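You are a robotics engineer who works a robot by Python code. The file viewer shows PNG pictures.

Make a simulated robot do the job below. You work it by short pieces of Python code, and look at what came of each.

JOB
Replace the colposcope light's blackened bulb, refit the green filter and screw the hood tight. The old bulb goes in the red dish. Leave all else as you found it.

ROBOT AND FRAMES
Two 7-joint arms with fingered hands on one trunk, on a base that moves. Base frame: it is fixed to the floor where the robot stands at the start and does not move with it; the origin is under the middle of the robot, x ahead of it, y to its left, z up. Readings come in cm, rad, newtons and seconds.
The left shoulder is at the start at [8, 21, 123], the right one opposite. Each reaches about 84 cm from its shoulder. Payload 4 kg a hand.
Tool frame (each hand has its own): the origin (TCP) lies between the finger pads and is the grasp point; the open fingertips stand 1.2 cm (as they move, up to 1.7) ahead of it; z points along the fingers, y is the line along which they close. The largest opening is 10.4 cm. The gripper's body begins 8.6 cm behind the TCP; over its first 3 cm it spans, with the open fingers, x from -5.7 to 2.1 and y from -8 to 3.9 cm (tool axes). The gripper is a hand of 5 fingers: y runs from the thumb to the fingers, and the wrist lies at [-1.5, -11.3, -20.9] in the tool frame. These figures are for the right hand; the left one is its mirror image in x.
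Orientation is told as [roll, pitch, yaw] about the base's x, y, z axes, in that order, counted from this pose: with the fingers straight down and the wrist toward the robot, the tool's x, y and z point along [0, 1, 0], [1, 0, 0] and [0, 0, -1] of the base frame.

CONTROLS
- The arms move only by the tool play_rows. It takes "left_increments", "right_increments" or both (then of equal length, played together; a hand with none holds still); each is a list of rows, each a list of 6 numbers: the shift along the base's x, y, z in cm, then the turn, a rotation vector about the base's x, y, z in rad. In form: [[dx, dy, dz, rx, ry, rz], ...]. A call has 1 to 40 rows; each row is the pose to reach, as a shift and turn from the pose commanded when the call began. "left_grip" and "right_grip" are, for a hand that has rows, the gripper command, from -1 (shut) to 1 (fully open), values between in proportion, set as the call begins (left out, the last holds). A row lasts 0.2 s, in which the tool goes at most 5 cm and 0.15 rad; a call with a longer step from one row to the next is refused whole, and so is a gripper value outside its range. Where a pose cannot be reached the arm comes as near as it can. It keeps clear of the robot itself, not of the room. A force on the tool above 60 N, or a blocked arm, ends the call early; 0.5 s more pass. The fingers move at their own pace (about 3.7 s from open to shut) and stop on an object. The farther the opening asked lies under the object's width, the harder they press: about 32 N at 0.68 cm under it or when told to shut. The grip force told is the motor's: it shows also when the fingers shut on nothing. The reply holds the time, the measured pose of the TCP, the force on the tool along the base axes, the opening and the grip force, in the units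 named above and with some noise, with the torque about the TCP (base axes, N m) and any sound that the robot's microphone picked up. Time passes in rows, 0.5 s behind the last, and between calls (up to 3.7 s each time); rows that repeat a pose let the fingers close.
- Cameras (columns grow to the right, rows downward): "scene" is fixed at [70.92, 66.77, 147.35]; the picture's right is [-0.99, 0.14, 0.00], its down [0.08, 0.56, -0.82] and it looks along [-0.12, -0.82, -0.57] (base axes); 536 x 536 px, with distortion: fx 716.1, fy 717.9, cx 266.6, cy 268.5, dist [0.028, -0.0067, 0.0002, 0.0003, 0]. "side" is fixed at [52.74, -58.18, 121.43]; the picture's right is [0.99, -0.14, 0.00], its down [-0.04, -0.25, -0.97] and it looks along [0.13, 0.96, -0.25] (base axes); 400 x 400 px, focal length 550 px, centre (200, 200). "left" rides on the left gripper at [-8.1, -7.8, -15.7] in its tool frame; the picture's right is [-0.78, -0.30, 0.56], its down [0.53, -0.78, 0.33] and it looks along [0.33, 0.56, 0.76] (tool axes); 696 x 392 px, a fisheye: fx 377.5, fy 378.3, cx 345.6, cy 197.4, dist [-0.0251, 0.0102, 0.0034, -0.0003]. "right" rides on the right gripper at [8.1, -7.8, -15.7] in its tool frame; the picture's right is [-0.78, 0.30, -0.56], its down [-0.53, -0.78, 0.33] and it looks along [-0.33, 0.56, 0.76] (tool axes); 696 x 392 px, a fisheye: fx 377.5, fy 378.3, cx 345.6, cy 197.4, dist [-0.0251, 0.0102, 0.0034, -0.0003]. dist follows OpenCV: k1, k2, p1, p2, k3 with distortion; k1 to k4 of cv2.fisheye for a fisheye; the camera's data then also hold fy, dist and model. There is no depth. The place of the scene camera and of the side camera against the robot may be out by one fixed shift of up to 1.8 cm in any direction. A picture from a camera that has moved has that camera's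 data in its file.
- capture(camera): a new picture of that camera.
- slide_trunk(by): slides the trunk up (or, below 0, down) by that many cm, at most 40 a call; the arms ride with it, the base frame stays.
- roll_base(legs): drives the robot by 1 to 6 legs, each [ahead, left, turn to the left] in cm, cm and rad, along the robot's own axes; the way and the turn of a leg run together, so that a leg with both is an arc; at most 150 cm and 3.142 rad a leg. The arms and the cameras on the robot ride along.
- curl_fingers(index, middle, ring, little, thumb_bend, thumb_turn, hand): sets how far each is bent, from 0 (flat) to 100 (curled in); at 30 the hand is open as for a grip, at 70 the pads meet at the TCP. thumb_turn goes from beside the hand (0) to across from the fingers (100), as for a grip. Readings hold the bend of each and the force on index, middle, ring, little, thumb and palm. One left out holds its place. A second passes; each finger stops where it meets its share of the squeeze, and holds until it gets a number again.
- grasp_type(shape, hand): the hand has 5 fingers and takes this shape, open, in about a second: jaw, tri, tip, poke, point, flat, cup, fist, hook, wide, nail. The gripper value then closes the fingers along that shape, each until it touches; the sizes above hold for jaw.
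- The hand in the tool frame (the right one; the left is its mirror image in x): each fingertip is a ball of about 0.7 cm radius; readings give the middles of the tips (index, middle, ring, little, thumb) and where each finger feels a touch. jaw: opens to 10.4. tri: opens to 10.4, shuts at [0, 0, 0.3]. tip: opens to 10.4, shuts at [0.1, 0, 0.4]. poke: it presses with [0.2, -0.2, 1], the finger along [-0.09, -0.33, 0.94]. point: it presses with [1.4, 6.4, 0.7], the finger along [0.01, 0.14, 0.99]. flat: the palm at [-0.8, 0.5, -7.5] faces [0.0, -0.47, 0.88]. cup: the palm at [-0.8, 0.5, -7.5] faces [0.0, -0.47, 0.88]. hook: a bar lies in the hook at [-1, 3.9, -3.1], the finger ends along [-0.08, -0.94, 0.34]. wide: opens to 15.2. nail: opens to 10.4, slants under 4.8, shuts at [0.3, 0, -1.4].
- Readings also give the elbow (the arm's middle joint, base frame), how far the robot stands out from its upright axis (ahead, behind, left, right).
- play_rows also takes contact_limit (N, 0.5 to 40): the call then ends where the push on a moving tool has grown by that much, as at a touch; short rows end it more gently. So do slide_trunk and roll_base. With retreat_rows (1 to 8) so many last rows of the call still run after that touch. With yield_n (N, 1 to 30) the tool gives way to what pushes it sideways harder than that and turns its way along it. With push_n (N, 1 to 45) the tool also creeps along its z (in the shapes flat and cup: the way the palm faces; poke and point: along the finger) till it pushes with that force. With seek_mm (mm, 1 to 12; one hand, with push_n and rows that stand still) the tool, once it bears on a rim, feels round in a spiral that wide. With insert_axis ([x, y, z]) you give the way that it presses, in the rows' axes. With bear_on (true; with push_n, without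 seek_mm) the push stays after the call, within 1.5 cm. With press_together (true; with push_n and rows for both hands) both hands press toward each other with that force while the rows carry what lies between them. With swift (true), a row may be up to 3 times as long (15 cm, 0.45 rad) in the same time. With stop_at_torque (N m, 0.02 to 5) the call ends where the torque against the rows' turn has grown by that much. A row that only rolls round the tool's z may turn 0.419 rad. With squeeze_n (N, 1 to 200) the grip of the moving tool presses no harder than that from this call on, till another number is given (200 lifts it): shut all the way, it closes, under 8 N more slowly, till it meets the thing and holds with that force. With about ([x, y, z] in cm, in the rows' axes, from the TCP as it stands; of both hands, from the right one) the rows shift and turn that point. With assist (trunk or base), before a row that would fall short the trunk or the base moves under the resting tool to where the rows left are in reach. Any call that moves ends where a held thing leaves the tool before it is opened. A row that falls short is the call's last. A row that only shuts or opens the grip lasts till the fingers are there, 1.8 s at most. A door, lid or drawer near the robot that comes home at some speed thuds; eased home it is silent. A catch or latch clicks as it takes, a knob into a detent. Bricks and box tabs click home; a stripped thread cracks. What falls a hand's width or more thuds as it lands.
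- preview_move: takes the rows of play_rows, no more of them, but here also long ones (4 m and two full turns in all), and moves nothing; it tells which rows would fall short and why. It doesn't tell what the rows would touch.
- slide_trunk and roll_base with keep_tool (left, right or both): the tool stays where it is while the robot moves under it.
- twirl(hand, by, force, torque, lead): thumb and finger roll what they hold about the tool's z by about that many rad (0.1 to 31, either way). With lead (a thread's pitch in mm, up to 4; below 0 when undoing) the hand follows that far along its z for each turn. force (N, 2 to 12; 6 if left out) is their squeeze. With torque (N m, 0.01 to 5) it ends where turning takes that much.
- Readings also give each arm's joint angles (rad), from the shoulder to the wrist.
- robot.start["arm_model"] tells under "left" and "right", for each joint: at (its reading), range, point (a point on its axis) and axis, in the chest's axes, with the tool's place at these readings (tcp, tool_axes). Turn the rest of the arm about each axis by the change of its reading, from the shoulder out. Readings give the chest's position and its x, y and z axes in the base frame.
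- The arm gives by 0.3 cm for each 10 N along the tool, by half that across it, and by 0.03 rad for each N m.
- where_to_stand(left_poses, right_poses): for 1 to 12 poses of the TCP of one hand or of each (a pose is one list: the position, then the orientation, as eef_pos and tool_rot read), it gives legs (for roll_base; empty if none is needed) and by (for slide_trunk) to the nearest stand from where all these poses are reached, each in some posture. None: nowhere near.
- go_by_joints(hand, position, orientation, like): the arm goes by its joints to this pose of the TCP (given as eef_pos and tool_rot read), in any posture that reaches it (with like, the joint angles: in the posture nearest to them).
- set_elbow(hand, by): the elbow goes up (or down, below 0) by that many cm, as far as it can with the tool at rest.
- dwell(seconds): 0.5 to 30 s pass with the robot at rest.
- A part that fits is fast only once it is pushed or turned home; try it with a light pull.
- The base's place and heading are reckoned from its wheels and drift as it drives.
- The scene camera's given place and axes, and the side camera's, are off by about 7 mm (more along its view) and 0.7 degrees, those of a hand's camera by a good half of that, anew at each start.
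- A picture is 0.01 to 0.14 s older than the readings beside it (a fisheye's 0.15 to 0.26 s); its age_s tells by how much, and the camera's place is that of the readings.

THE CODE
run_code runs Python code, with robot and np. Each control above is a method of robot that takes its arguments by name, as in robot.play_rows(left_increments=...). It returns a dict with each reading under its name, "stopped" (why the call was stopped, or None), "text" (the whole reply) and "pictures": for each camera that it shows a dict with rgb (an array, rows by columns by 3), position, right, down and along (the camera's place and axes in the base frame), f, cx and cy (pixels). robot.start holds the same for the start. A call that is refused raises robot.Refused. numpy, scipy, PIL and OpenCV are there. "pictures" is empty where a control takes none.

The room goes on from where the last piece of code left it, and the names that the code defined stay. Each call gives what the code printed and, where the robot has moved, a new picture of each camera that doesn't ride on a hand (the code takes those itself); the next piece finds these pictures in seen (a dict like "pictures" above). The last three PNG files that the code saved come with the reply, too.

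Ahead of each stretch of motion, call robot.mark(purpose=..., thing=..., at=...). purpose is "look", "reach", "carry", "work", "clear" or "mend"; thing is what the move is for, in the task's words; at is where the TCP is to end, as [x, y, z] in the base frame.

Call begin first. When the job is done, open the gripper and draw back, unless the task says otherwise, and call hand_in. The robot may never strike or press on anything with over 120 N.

Request:
begin()

```text
The code runs in /workdir/runs/start0.
time: 0.0
left_eef_pos: [49.8, 36.36, 108.95]
left_tool_rot: [-0.002, 0.002, 0.001]
left_wrist_force: [0.2, 0.0, -0.6]
left_ft_torque: [0.0, 0.01, 0.02]
left_opening: 10.39
left_grasp_force: 0.1
left_shape: jaw
left_bend: [30.0, 30.0, 30.0, 30.0, 30.0, 97.0]
left_finger forces: [0.0, 0.0, 0.0, 0.0, 0.1, 0.0]
left_fingertips: [[-0.61, 5.83, 0.33], [1.07, 5.89, 0.38], [2.78, 6.05, 0.04], [4.29, 5.73, -1.93], [0.06, -5.9, 0.26]]
left_joint angles: [0.6, 0.894, -0.119, 1.759, 0.428, -2.016, -0.185]
left_elbow: [26.07, 33.82, 102.72]
right_eef_pos: [53.28, -15.27, 108.26]
right_tool_rot: [0.0, 0.003, 0.0]
right_wrist_force: [-0.6, -0.1, -0.6]
right_ft_torque: [0.04, 0.0, -0.02]
right_opening: 10.4
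right_grasp_force: 0.1
right_shape: jaw
right_bend: [30.0, 30.0, 30.0, 30.0, 30.0, 97.0]
right_finger forces: [0.1, 0.0, 0.1, 0.0, 0.0, 0.0]
right_fingertips: [[0.59, 5.85, 0.27], [-1.16, 5.83, 0.43], [-2.79, 5.93, 0.03], [-4.28, 5.7, -1.85], [-0.01, -5.92, 0.22]]
right_joint angles: [-0.307, 0.878, 0.236, 1.791, -0.258, -1.981, -0.091]
right_elbow: [28.67, -14.01, 102.32]
trunk travel left (down, up): [-60.5, 23.5]
robot x, y, heading: [0.1, 0.35, -0.004]
stands out: [60.9, 27.0, 42.6, 29.0]
chest position: [0.38, 0.13, 122.99]
chest axes: [[1.0, 0.0, -0.0028], [0.0, 1.0, -0.0008], [0.0028, 0.0008, 1.0]]
at 0 s; pictures: scene, side
```

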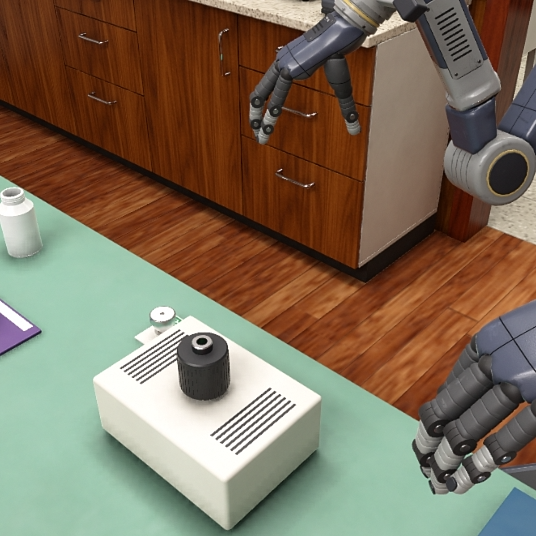

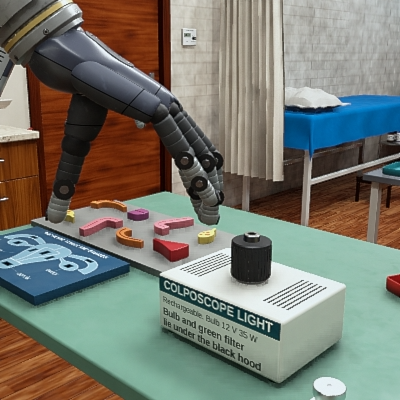

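```python
from PIL import Image
import cv2, json
print(robot.start.keys())
print(robot.start['pictures'].keys())
def save(p,name,s=2,box=None):
    im=Image.fromarray(p['rgb'] if isinstance(p,dict) else p)
    if box: im=im.crop(box)
    im=im.resize((int(im.width*s),int(im.height*s)),Image.LANCZOS); im.save(name)
P={}
for c in ['scene','side','left','right']:
    r=robot.capture(camera=c); P[c]=r['pictures'][c]
    print(c,{k:v for k,v in P[c].items() if k!='rgb'})
save(P['side'],'side.png',3)
save(P['left'],'left.png',2)
save(P['right'],'right.png',2)
print(robot.start['arm_model'])
```

```text
dict_keys(['stopped', 'text', 'time', 'left_eef_pos', 'left_tool_rot', 'left_wrist_force', 'left_ft_torque', 'left_opening', 'left_grasp_force', 'left_shape', 'left_bend', 'left_finger forces', 'left_fingertips', 'left_joint angles', 'left_elbow', 'right_eef_pos', 'right_tool_rot', 'right_wrist_force', 'right_ft_torque', 'right_opening', 'right_grasp_force', 'right_shape', 'right_bend', 'right_finger forces', 'right_fingertips', 'right_joint angles', 'right_elbow', 'trunk travel left (down, up)', 'robot x, y, heading', 'stands out', 'chest position', 'chest axes', 'pictures', 'arm_model'])
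dict_keys(['scene', 'right', 'left', 'side'])
scene {'position': array([ 70.92,  66.77, 147.35]), 'right': array([-0.9898,  0.1428,  0.    ]), 'down': array([ 0.0807,  0.5597, -0.8247]), 'along': array([-0.1177, -0.8163, -0.5655]), 'f': 716.1, 'cx': 266.6, 'cy': 268.5, 'fy': 717.9, 'dist': array([ 0.028 , -0.0067,  0.0002,  0.0003,  0.    ]), 'model': 'radial', 'age_s': 0.076}
side {'position': array([ 52.74, -58.18, 121.43]), 'right': array([ 0.9904, -0.1384,  0.    ]), 'down': array([-0.0352, -0.2521, -0.967 ]), 'along': array([ 0.1338,  0.9577, -0.2546]), 'f': 549.5, 'cx': 200.0, 'cy': 200.0, 'age_s': 0.109}
left {'position': array([ 42.05,  28.17, 124.58]), 'right': array([-0.2968, -0.7761, -0.5564]), 'down': array([-0.777 ,  0.535 , -0.3319]), 'along': array([ 0.5552,  0.3338, -0.7618]), 'f': 377.5, 'cx': 345.6, 'cy': 197.4, 'fy': 378.3, 'dist': array([-0.0251,  0.0102,  0.0034, -0.0003]), 'model': 'fisheye', 'age_s': 0.191}
right {'position': array([ 45.5 ,  -7.14, 124.04]), 'right': array([ 0.2969, -0.7764,  0.5559]), 'down': array([-0.7765, -0.5352, -0.3327]), 'along': array([ 0.5558, -0.3329, -0.7618]), 'f': 377.5, 'cx': 345.6, 'cy': 197.4, 'fy': 378.3, 'dist': array([-0.0251,  0.0102,  0.0034, -0.0003]), 'model': 'fisheye', 'age_s': 0.227}
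{'left': {'at': [0.5997, 0.89396, -0.11798, 1.75999, 0.42778, -2.01498, -0.18535], 'range': [[-1.8675, 1.8675], [-1.15192, 2.16421], [-2.56563, 2.56563], [0.03491, 2.56563], [-2.86234, 2.86234], [-2.00713, 2.00713], [-3.00197, 3.00197]], 'point': [[7.64, 20.89, 7.05], [7.66, 20.9, 0.05], [13.46, 24.86, -5.57], [25.86, 33.61, -20.23], [28.66, 34.24, -10.85], [37.76, 37.62, 7.09], [41.99, 37.63, 1.52]], 'axis': [[-0.0028, -0.0008, 1.0], [0.5644, -0.8255, 0.0009], [-0.6452, -0.4405, 0.6242], [0.4999, -0.8613, -0.0911], [-0.4461, -0.1659, -0.8795], [0.1468, -0.9829, 0.1109], [-0.6054, -0.0006, 0.7959]], 'slides': [False, False, False, False, False, False, False], 'tcp': [49.2, 36.14, -13.78], 'tool_axes': [[-0.0002, 1.0, 0.0006], [1.0, 0.0002, 0.0045], [0.0045, 0.0006, -1.0]]}, 'right': {'at': [-0.30735, 0.8772, 0.23527, 1.79018, -0.25866, -1.98147, -0.09093], 'range': [[-1.8675, 1.8675], [-1.15192, 2.16421], [-2.56563, 2.56563], [0.03491, 2.56563], [-2.86234, 2.86234], [-2.00713, 2.00713], [-3.00197, 3.00197]], 'point': [[7.64, -21.11, 7.01], [7.66, -21.1, 0.01], [14.27, -19.0, -5.72], [28.38, -14.04, -20.6], [31.31, -15.29, -11.32], [41.21, -17.01, 6.43], [45.45, -17.01, 0.86]], 'axis': [[0.0028, 0.0008, -1.0], [0.3025, -0.9531, 0.0001], [0.7347, 0.2332, -0.637], [0.1527, -0.9718, -0.1796], [0.4852, -0.0846, 0.8703], [-0.0725, -0.9958, -0.0563], [0.6053, 0.0009, -0.796]], 'slides': [False, False, False, False, False, False, False], 'tcp': [52.65, -15.49, -14.44], 'tool_axes': [[0.0002, 1.0, 0.0013], [1.0, -0.0002, 0.0044], [0.0044, 0.0013, -1.0]]}}
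at 0 s; pictures: side.png, left.png, right.png
```

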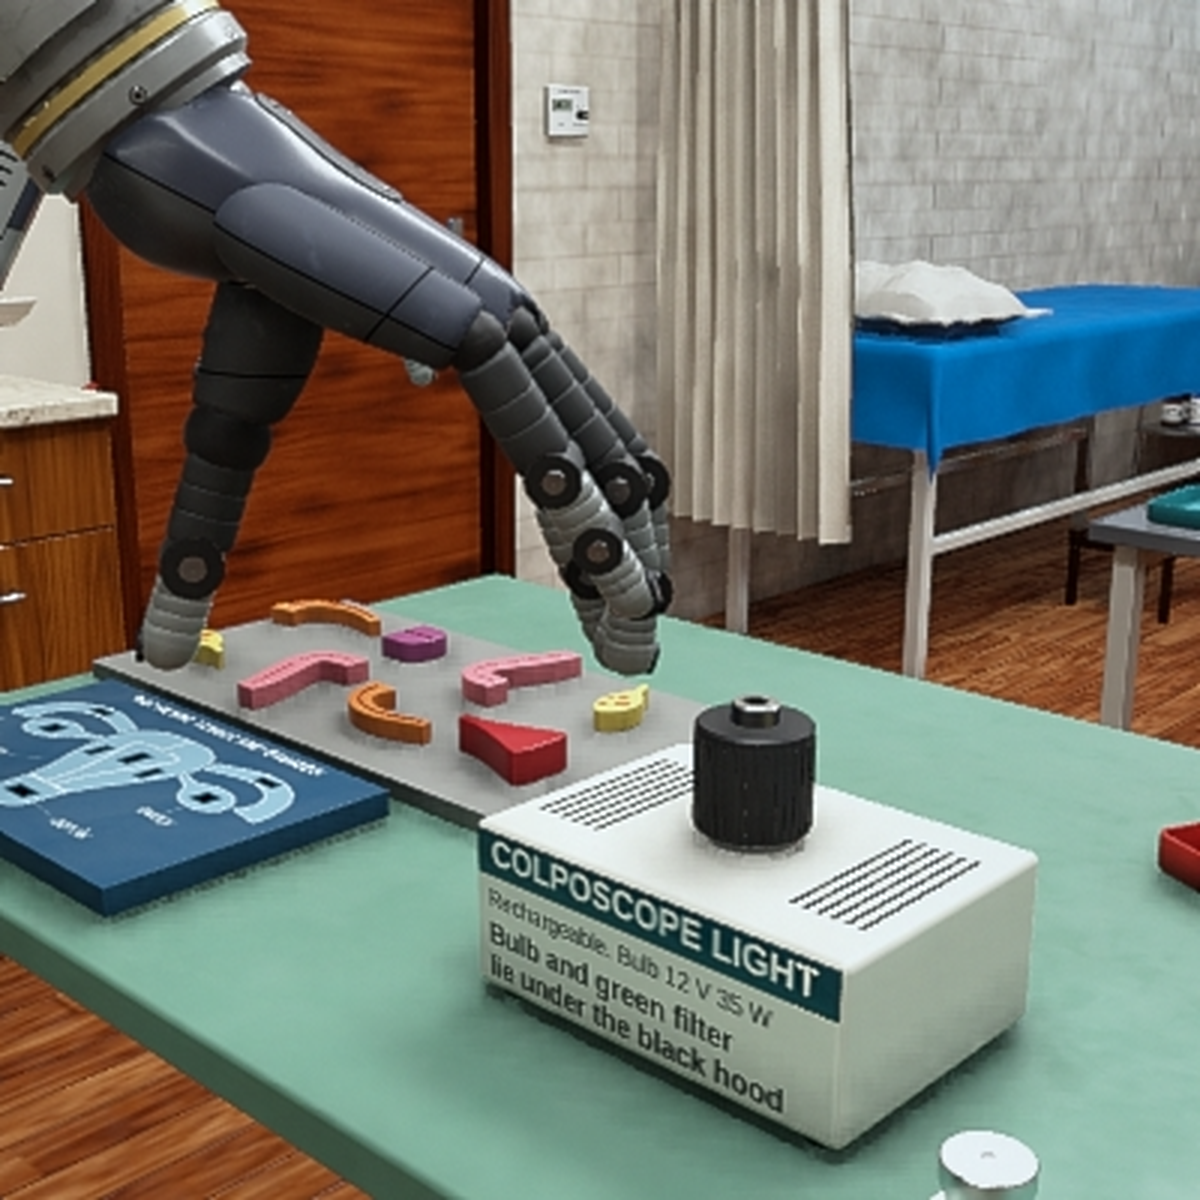

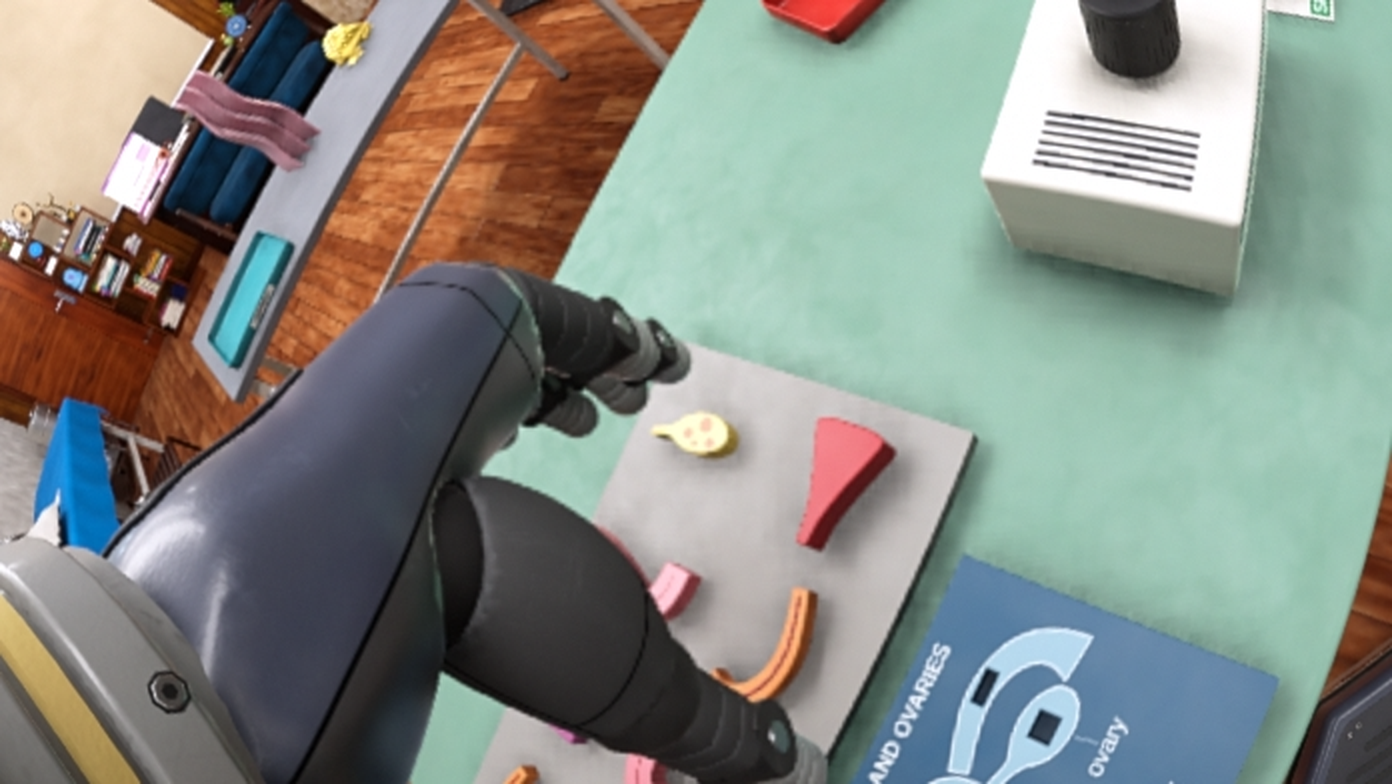

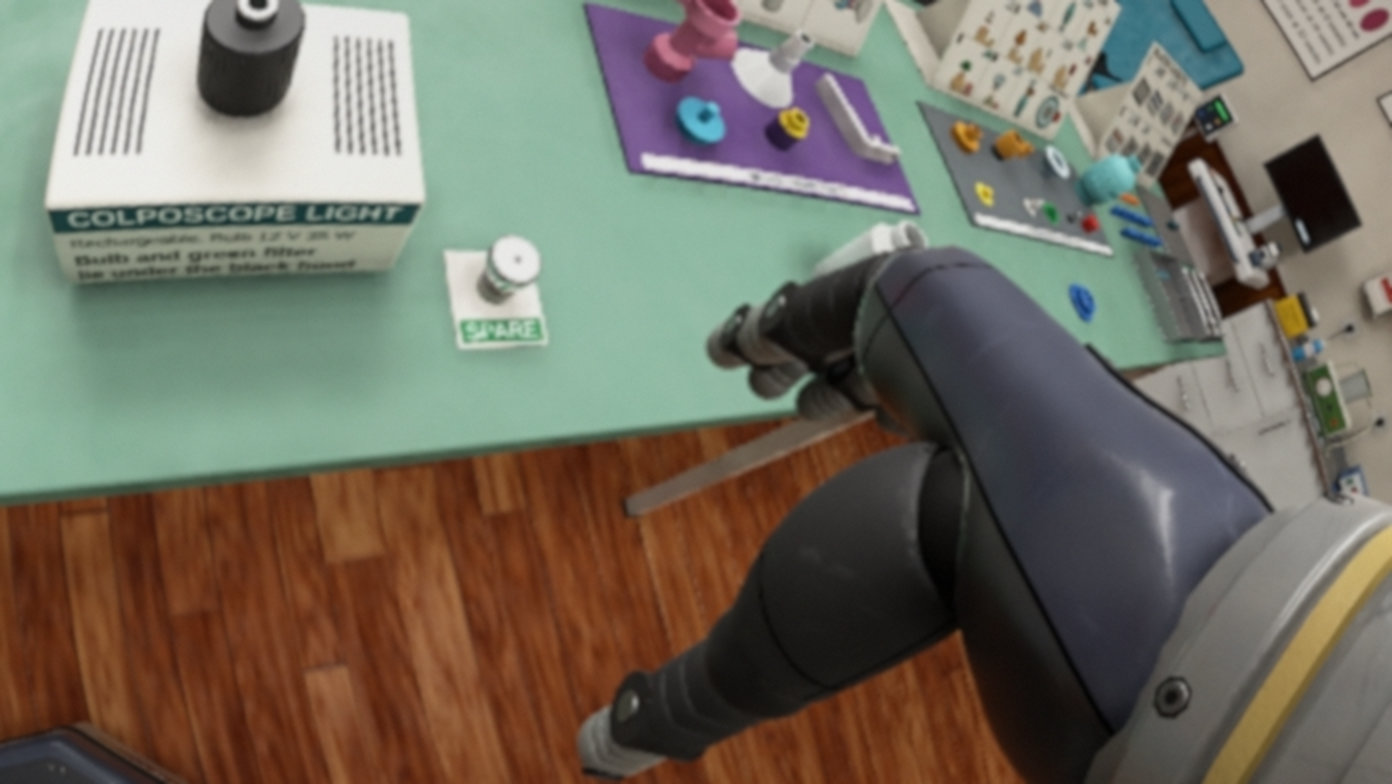

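```python
from scipy.spatial.transform import Rotation as Rot
def K(p): return np.array([[p['f'],0,p['cx']],[0,p.get('fy',p['f']),p['cy']],[0,0,1.]])
def Rc(p): return np.array([p['right'],p['down'],p['along']]).T
def ray(p,uv):
    pt=np.array([[uv]],float)
    if p.get('model')=='fisheye': n=cv2.fisheye.undistortPoints(pt,K(p),np.array(p['dist'],float))[0,0]
    elif p.get('model')=='radial': n=cv2.undistortPoints(pt,K(p),np.array(p['dist'],float))[0,0]
    else: n=[(uv[0]-p['cx'])/p['f'],(uv[1]-p['cy'])/p['f']]
    d=Rc(p)@np.array([n[0],n[1],1.]); return np.array(p['position'],float),d/np.linalg.norm(d)
def proj(p,X):
    X=np.atleast_2d(np.array(X,float)); c=(X-p['position'])@Rc(p)
    if p.get('model')=='fisheye': uv=cv2.fisheye.projectPoints(c[None],np.zeros(3),np.zeros(3),K(p),np.array(p['dist'],float))[0].reshape(-1,2)
    else: uv=cv2.projectPoints(c,np.zeros(3),np.zeros(3),K(p),np.array(p.get('dist',np.zeros(5)),float))[0].reshape(-1,2)
    return uv if len(uv)>1 else uv[0]
def tri(*obs):
    A=np.zeros((3,3));b=np.zeros(3);rs=[]
    for p,uv in obs:
        o,d=ray(p,uv);M=np.eye(3)-np.outer(d,d);A+=M;b+=M@o;rs.append((o,M))
    X=np.linalg.solve(A,b);return X.round(2),[round(float(np.linalg.norm(M@(X-o))),2) for o,M in rs]
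def onz(p,uv,z):
    o,d=ray(p,uv);return (o+d*(z-o[2])/d[2]).round(2)
save(P['scene'],'a.png',4,(80,290,340,536))
save(P['side'],'b.png',4,(150,200,400,400))
save(P['right'],'c.png',4,(0,0,300,200))
```

```text
at 0 s; pictures: a.png, b.png, c.png
```

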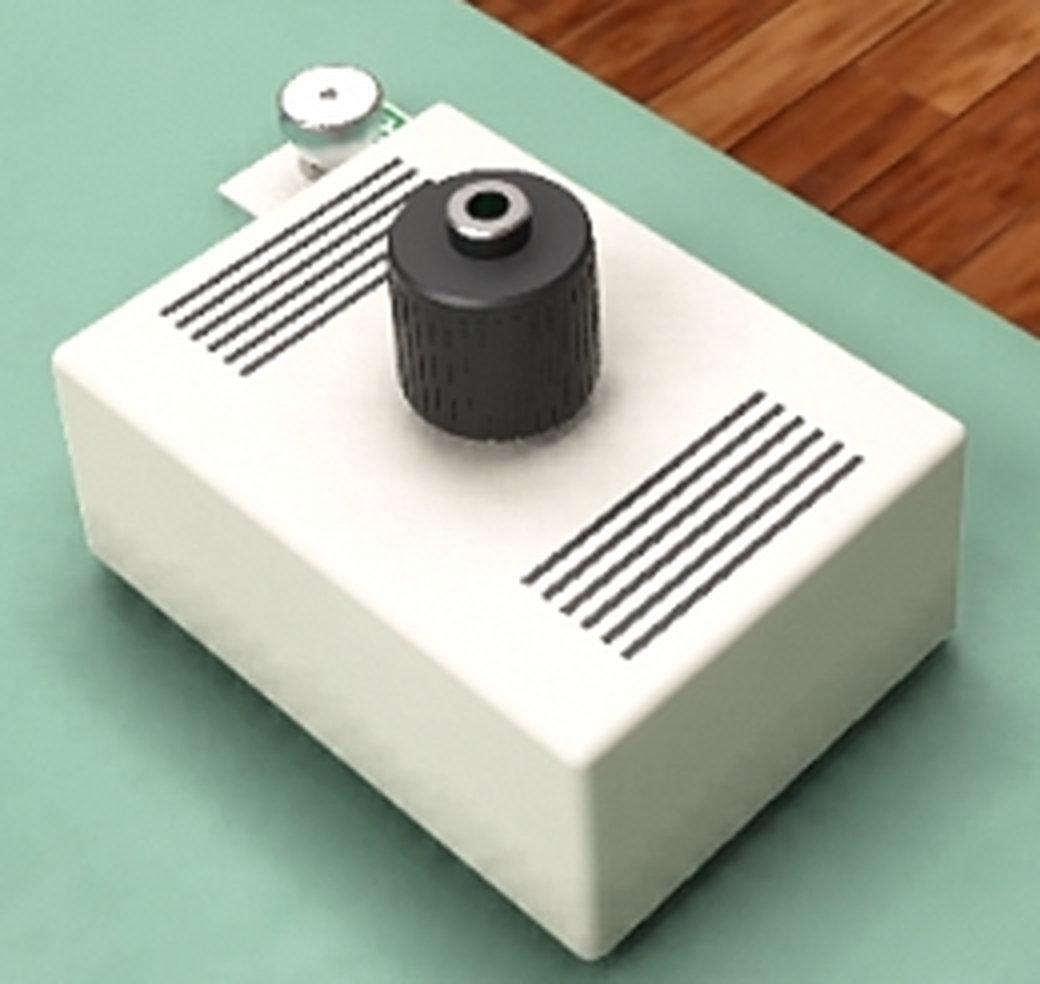

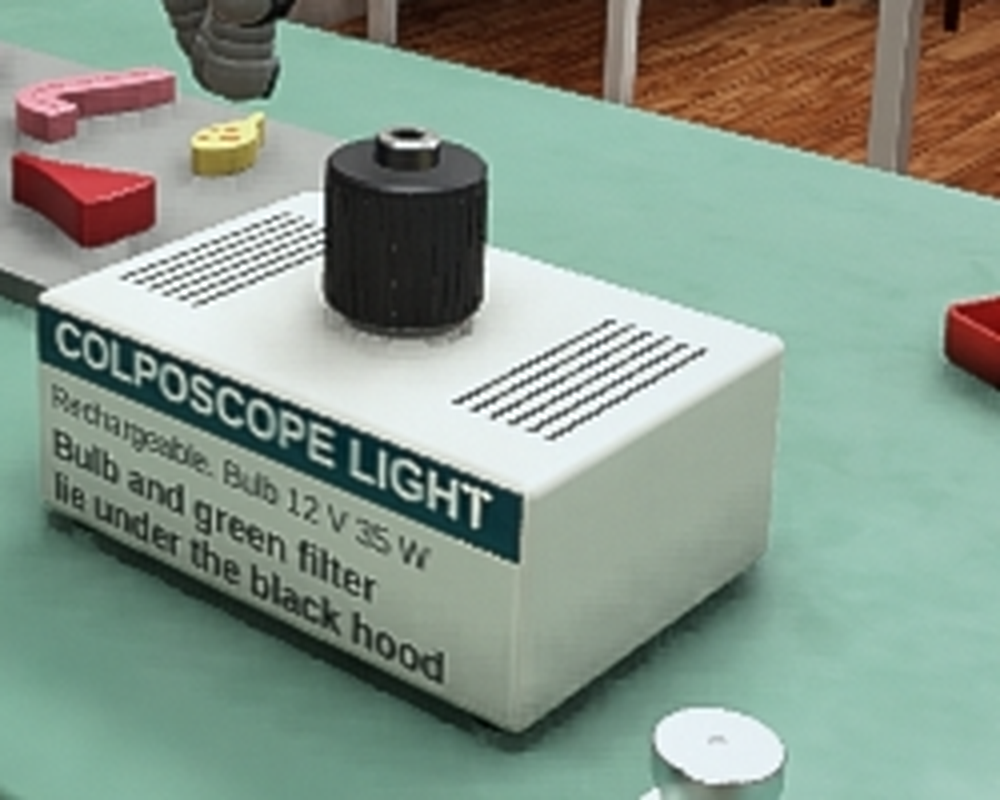

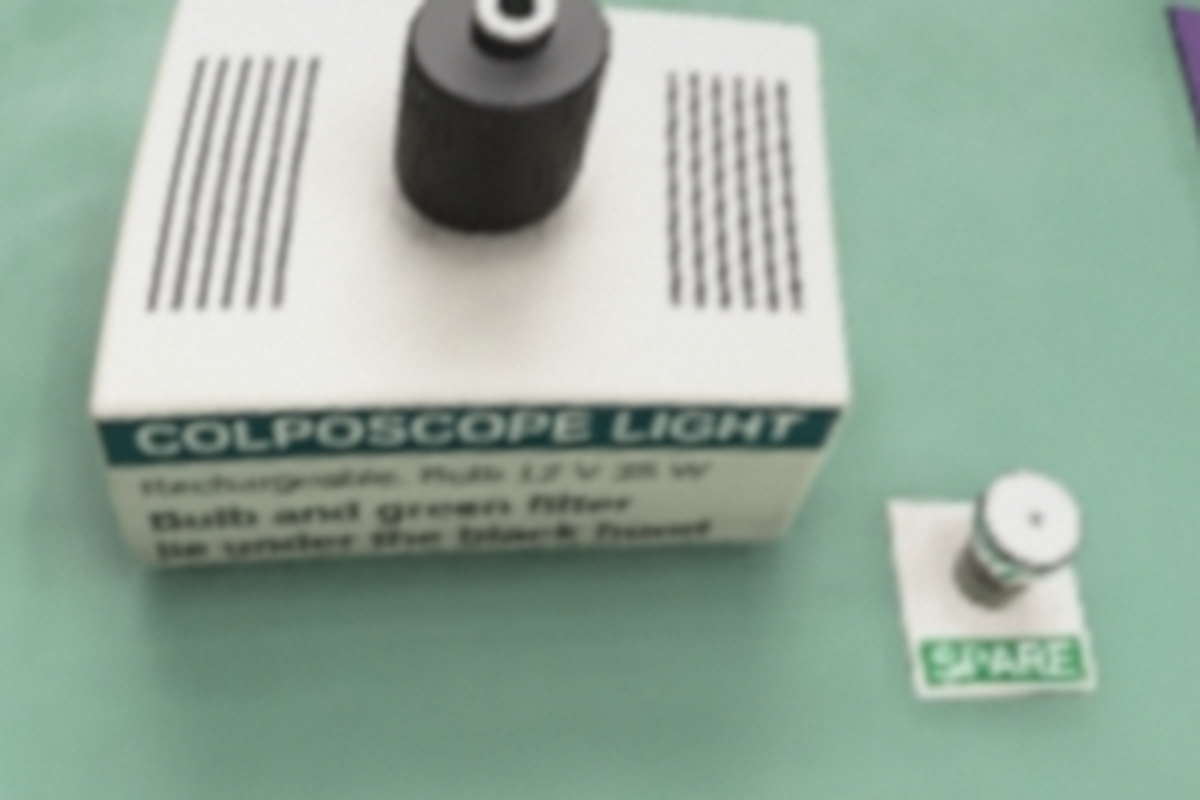

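```python
S=lambda x,y:(80+x/4-.5,290+y/4-.5)
D=lambda x,y:(150+x/4-.5,200+y/4-.5)
Rr=lambda x,y:(x/4-.5,y/4-.5)
L=lambda x,y:(x/2-.5,y/2-.5)
F={
'hole':dict(scene=S(488,204),side=D(408,135),right=Rr(515,4)),
'FL':dict(scene=S(962,425),side=D(42,295),right=Rr(92,410),left=L(1244,224)),
'FR':dict(scene=S(443,103),side=D(527,487),right=Rr(848,398)),
'BR':dict(scene=S(55,358),side=D(782,342),right=Rr(815,28)),
'BL':dict(scene=S(583,765),side=D(308,192),left=L(984,175)),
'v1':dict(scene=S(862,458),side=D(122,280),right=Rr(151,311),left=L(1191,188)),
'v2':dict(scene=S(625,657),side=D(292,212),right=Rr(202,58),left=L(1033,161)),
'v3':dict(scene=S(763,393),side=D(194,305),right=Rr(277,308),left=L(1200,133)),
'v4':dict(scene=S(523,583),right=Rr(316,58),left=L(1047,113)),
'v5':dict(scene=S(401,159),side=D(546,439),right=Rr(798,310)),
'v6':dict(scene=S(162,314),side=D(706,349),right=Rr(782,82)),
'v7':dict(scene=S(242,375),side=D(614,320),right=Rr(672,72)),
'spare':dict(scene=S(329,94),side=D(717,740),right=Rr(1036,518)),
'BLb':dict(scene=S(592,960),left=L(1012,245)),
'FLb':dict(scene=S(955,632),side=D(45,508),right=Rr(148,568),left=L(1232,294)),
'FRb':dict(side=D(520,732),right=Rr(785,540)),
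'cardBR':dict(scene=S(220,188),right=Rr(1055,500)),
}
for k,v in F.items(): print(k,tri(*[(P[c],uv) for c,uv in v.items()]))
def toolR(rot):
    return Rot.from_euler('xyz',rot).as_matrix()@np.array([[0,1,0],[1,0,0],[0,0,-1.]]).T
st=robot.start
for c in ['scene','side']:
    im=cv2.resize(P[c]['rgb'],None,fx=3,fy=3,interpolation=cv2.INTER_CUBIC)
    for h in ['left','right']:
        for t in st[h+'_fingertips']:
            X=np.array(st[h+'_eef_pos'])+toolR(st[h+'_tool_rot'])@np.array(t)
            u=(proj(P[c],X)+.5)*3; cv2.circle(im,(int(u[0]),int(u[1])),4,(255,0,0),-1)
    Image.fromarray(im).save(c+'_m.png')
```

```text
hole (array([69.02,  9.  , 98.64]), [0.48, 0.15, 0.5])
FL (array([56.84, 12.53, 92.07]), [0.61, 0.38, 0.22, 1.01])
FR (array([69.82, -3.26, 92.32]), [0.62, 0.11, 0.52])
BR (array([81.18,  5.88, 91.92]), [0.48, 0.18, 0.46])
BL (array([67.95, 21.9 , 91.9 ]), [0.53, 0.42, 0.84])
v1 (array([59.8 , 13.39, 92.12]), [0.56, 0.33, 0.25, 0.85])
v2 (array([66.73, 19.02, 92.02]), [0.5, 0.57, 0.3, 0.89])
v3 (array([61.99, 10.68, 92.15]), [0.62, 0.34, 0.22, 0.83])
v4 (array([68.99, 16.21, 91.58]), [0.74, 0.07, 0.77])
v5 (array([71.19, -0.62, 92.42]), [0.64, 0.14, 0.51])
v6 (array([78.17,  4.97, 92.26]), [0.57, 0.16, 0.56])
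v7 (array([75.97,  7.67, 92.25]), [0.52, 0.17, 0.51])
spare (array([73.4 , -9.55, 88.04]), [0.79, 0.22, 0.6])
BLb (array([68.  , 21.66, 83.69]), [0.67, 0.67])
FLb (array([56.94, 12.48, 84.04]), [0.4, 0.28, 0.47, 0.83])
FRb (array([69.71, -3.19, 84.27]), [0.14, 0.14])
cardBR (array([77.5 , -9.95, 84.21]), [0.67, 0.67])
at 0 s; pictures: scene_m.png, side_m.png
```

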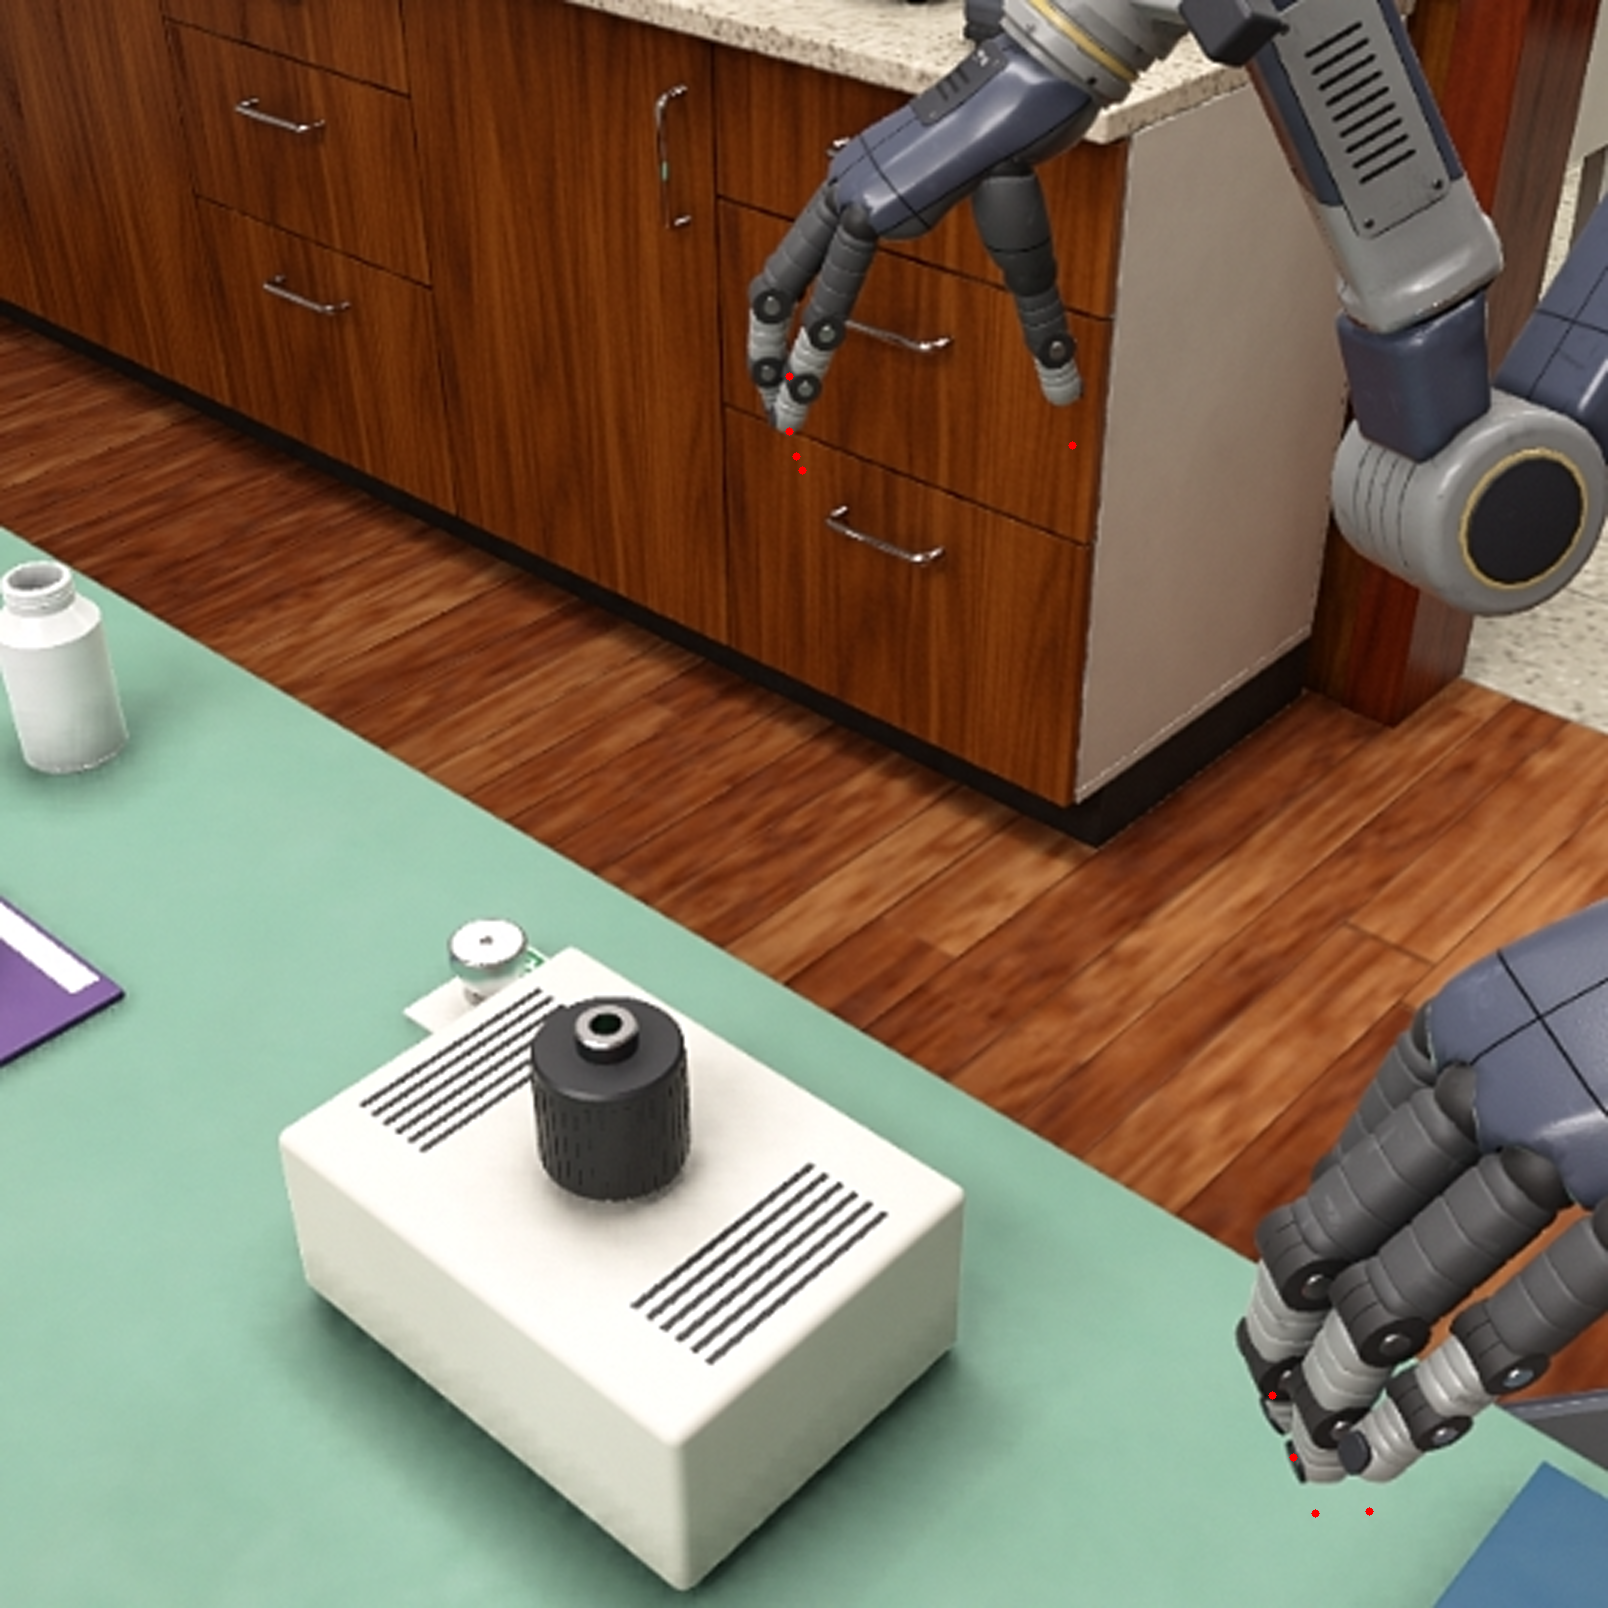

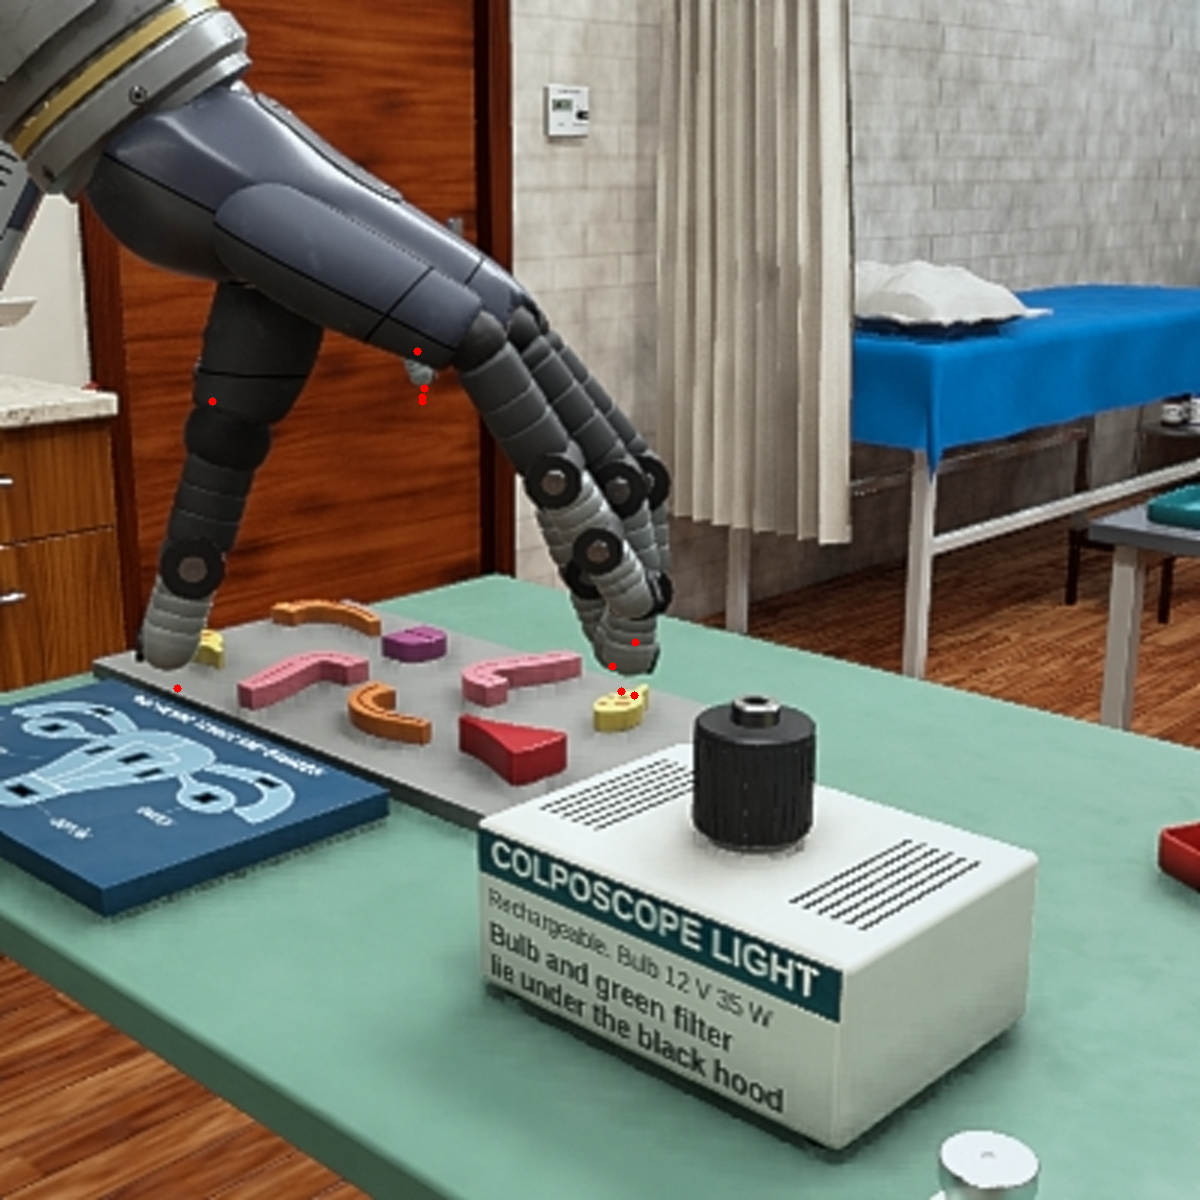

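```python
from scipy.optimize import least_squares
CAMS=['scene','side','left','right']
for c in CAMS: P[c]['cam']=c
COR={c:np.zeros(6) for c in CAMS}
def cor(p,x=None):
    x=COR[p['cam']] if x is None else x
    R0=Rc(p); R=R0@Rot.from_rotvec(x[3:]).as_matrix()
    q=dict(p); q['position']=np.array(p['position'])+R0@x[:3]; q['right'],q['down'],q['along']=R.T; return q
def tips(r,h): return np.array(r[h+'_eef_pos'])+np.array(r[h+'_fingertips'])@toolR(r[h+'_tool_rot']).T
OBS=[(k,P[c],uv,1.0 if k in('FL','FR','BR','BL') else (2.0 if k.endswith('b') or k=='cardBR' else .5)) for k,v in F.items() for c,uv in v.items()]
T3=lambda x,y:(x/3-.5,y/3-.5)
tr,tl=tips(st,'right'),tips(st,'left')
KN=[(tr[4],P['scene'],T3(1061,388),1.),(tr[0],P['scene'],T3(790,414),1.),(tl[3],P['scene'],T3(1372,1452),2.),(tl[2],P['scene'],T3(1322,1453),2.),
(tr[4],P['side'],T3(168,642),1.),(tr[3],P['side'],T3(633,592),1.5),(tr[2],P['side'],T3(630,648),1.),
(tr[0],P['right'],L(729,346),2.),(tr[4],P['right'],L(607,745),2.5),(tl[0],P['left'],L(668,361),2.)]
LEVEL=[['v1','v2','v3','v4','v5','v6','v7']]
def BA(verbose=True):
    names=sorted({o[0] for o in OBS})
    X0=[tri(*[(cor(o[1]),o[2]) for o in OBS if o[0]==n])[0] for n in names]
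    def res(x):
        C={c:x[6*i:6*i+6] for i,c in enumerate(CAMS)}; sh=x[24:27]; X=dict(zip(names,x[27:].reshape(-1,3))); r=[]
        for n,p,uv,s in OBS: r+=list((proj(cor(p,C[p['cam']]),X[n])-uv)/s)
        for Xk,p,uv,s in KN: r+=list((proj(cor(p,C[p['cam']]),Xk)-uv)/s)
        for c in ['scene','side']: r+=list((C[c][:3]-Rc(P[c]).T@sh)/np.array([.4,.4,.7]))+list(C[c][3:]/.008)
        for c in ['left','right']: r+=list(C[c][:3]/.25)+list(C[c][3:]/.005)
        r+=list(sh/1.)
        for g in LEVEL:
            z=np.array([X[n][2] for n in g]); r+=list((z-z.mean())/.02)
        return np.array(r)
    x0=np.concatenate([COR[c] for c in CAMS]+[np.zeros(3)]+X0)
    s=least_squares(res,x0,loss='soft_l1',x_scale='jac')
    for i,c in enumerate(CAMS): COR[c]=s.x[6*i:6*i+6]
    X=dict(zip(names,s.x[27:].reshape(-1,3).round(2)))
    sd=np.sqrt(np.diag(np.linalg.inv(s.jac.T@s.jac)))[27:].reshape(-1,3).round(2)
    if verbose:
        print('cost',s.cost,'n',len(s.fun))
        for c in CAMS: print(c,COR[c].round(3))
        for n,d in zip(names,sd): print(n,X[n],d)
        f=s.fun
        for i,o in enumerate(OBS+KN):
            if np.hypot(*f[2*i:2*i+2])>1.8: print('res',o[0],o[1]['cam'],f[2*i:2*i+2].round(1))
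    return X
X=BA()
```

```text
cost 16.36500327723861 n 160
scene [-0.031  0.814  1.155 -0.014  0.006  0.008]
side [ 0.303  0.994  0.357 -0.005 -0.004 -0.005]
left [-0.203 -0.101  0.224  0.002 -0.005  0.003]
right [-0.011  0.248  0.049 -0.001 -0.006 -0.002]
BL [68.24 22.27 90.59] [0.14 0.15 0.18]
BLb [68.28 22.33 83.02] [0.23 0.28 0.44]
BR [81.28  6.35 90.53] [0.17 0.17 0.16]
FL [57.03 13.03 90.71] [0.12 0.14 0.15]
FLb [57.11 12.95 82.54] [0.18 0.2  0.25]
FR [69.96 -2.83 90.71] [0.13 0.13 0.14]
FRb [70.   -3.02 82.85] [0.26 0.3  0.36]
cardBR [77.54 -9.66 82.5 ] [0.28 0.31 0.39]
hole [69.16  9.68 97.23] [0.1  0.11 0.11]
spare [73.53 -9.24 86.4 ] [0.13 0.12 0.14]
v1 [60.   13.86 90.83] [0.1  0.11 0.12]
v2 [66.95 19.52 90.84] [0.11 0.11 0.12]
v3 [62.2  11.11 90.84] [0.1  0.11 0.12]
v4 [69.16 16.79 90.83] [0.12 0.11 0.12]
v5 [71.33 -0.15 90.84] [0.12 0.11 0.12]
v6 [78.29  5.45 90.83] [0.14 0.12 0.12]
v7 [76.09  8.21 90.83] [0.13 0.12 0.12]
res FL left [-2.4 -1.5]
at 0 s; pictures: none, as the robot has not moved
```

```python
Q={c:cor(P[c]) for c in CAMS}
ZT=82.4
print('edge',onz(Q['scene'],T3(0,528),ZT),onz(Q['scene'],T3(1250,1262),ZT),onz(Q['right'],L(0,497),ZT),onz(Q['right'],L(780,400),ZT))
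print('dish',[onz(Q['left'],L(*u),ZT+2) for u in [(763,3),(830,35),(875,0)]],onz(Q['left'],L(838,42),ZT),onz(Q['side'],D(948,358),ZT),onz(Q['side'],D(1000,390),ZT))
def width(c,a,b,X):
    o,d=ray(Q[c],a);o,e=ray(Q[c],b);return np.linalg.norm(X-o)*np.arccos(d@e)
print('hood dia',width('scene',S(387,245),S(597,235),X['hole']-[0,0,1]),width('side',D(324,170),D(489,170),X['hole']-[0,0,1]))
print('boss dia',width('scene',S(446,212),S(532,208),X['hole']))
print('bulb dia',width('scene',S(277,102),S(384,98),X['spare']),width('side',D(652,745),D(787,750),X['spare']))
xs=np.arange(120,20,-.1);ys=np.arange(60,-50,-.1)
G=np.stack(np.meshgrid(xs,ys,indexing='ij'),-1);G=np.concatenate([G,np.full(G.shape[:2]+(1,),ZT)],-1)
ims=[]
for c in ['left','right','side','scene']:
    uv=proj(Q[c],G.reshape(-1,3)).reshape(G.shape[:2]+(2,)).astype(np.float32)
    im=cv2.remap(P[c]['rgb'],uv[...,0],uv[...,1],cv2.INTER_LINEAR)
    for x in range(20,121,10): cv2.line(im,(0,(120-x)*10),(1100,(120-x)*10),(255,255,0),1);cv2.putText(im,str(x),(2,(120-x)*10-3),0,.8,(255,0,0),2)
    for y in range(-50,61,10): cv2.line(im,((60-y)*10,0),((60-y)*10,1000),(255,255,0),1);cv2.putText(im,str(y),((60-y)*10+2,22),0,.8,(255,0,0),2)
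    ims.append(im)
save(np.vstack([np.hstack(ims[:2]),np.hstack(ims[2:])]),'a.png',.7)
save(P['right'],'b.png',12,(215,105,285,180))
save(P['scene'],'c.png',16,(130,298,190,350))
```

```text
edge [102.49 -60.49  82.4 ] [44.66 10.61 82.4 ] [45.19  8.9  82.4 ] [ 79.89 -32.27  82.4 ]
dish [array([104.87,  24.82,  84.4 ]), array([94.53, 22.43, 84.4 ]), array([94.91, 17.31, 84.4 ])] [95.63 22.06 82.4 ] [95.22 21.48 82.4 ] [95.88 18.28 82.4 ]
hood dia 5.446438598995167 5.4719170242315025
boss dia 2.213992065767295
bulb dia 3.5090101482685627 3.4811738608068827
at 0 s; pictures: a.png, b.png, c.png
```

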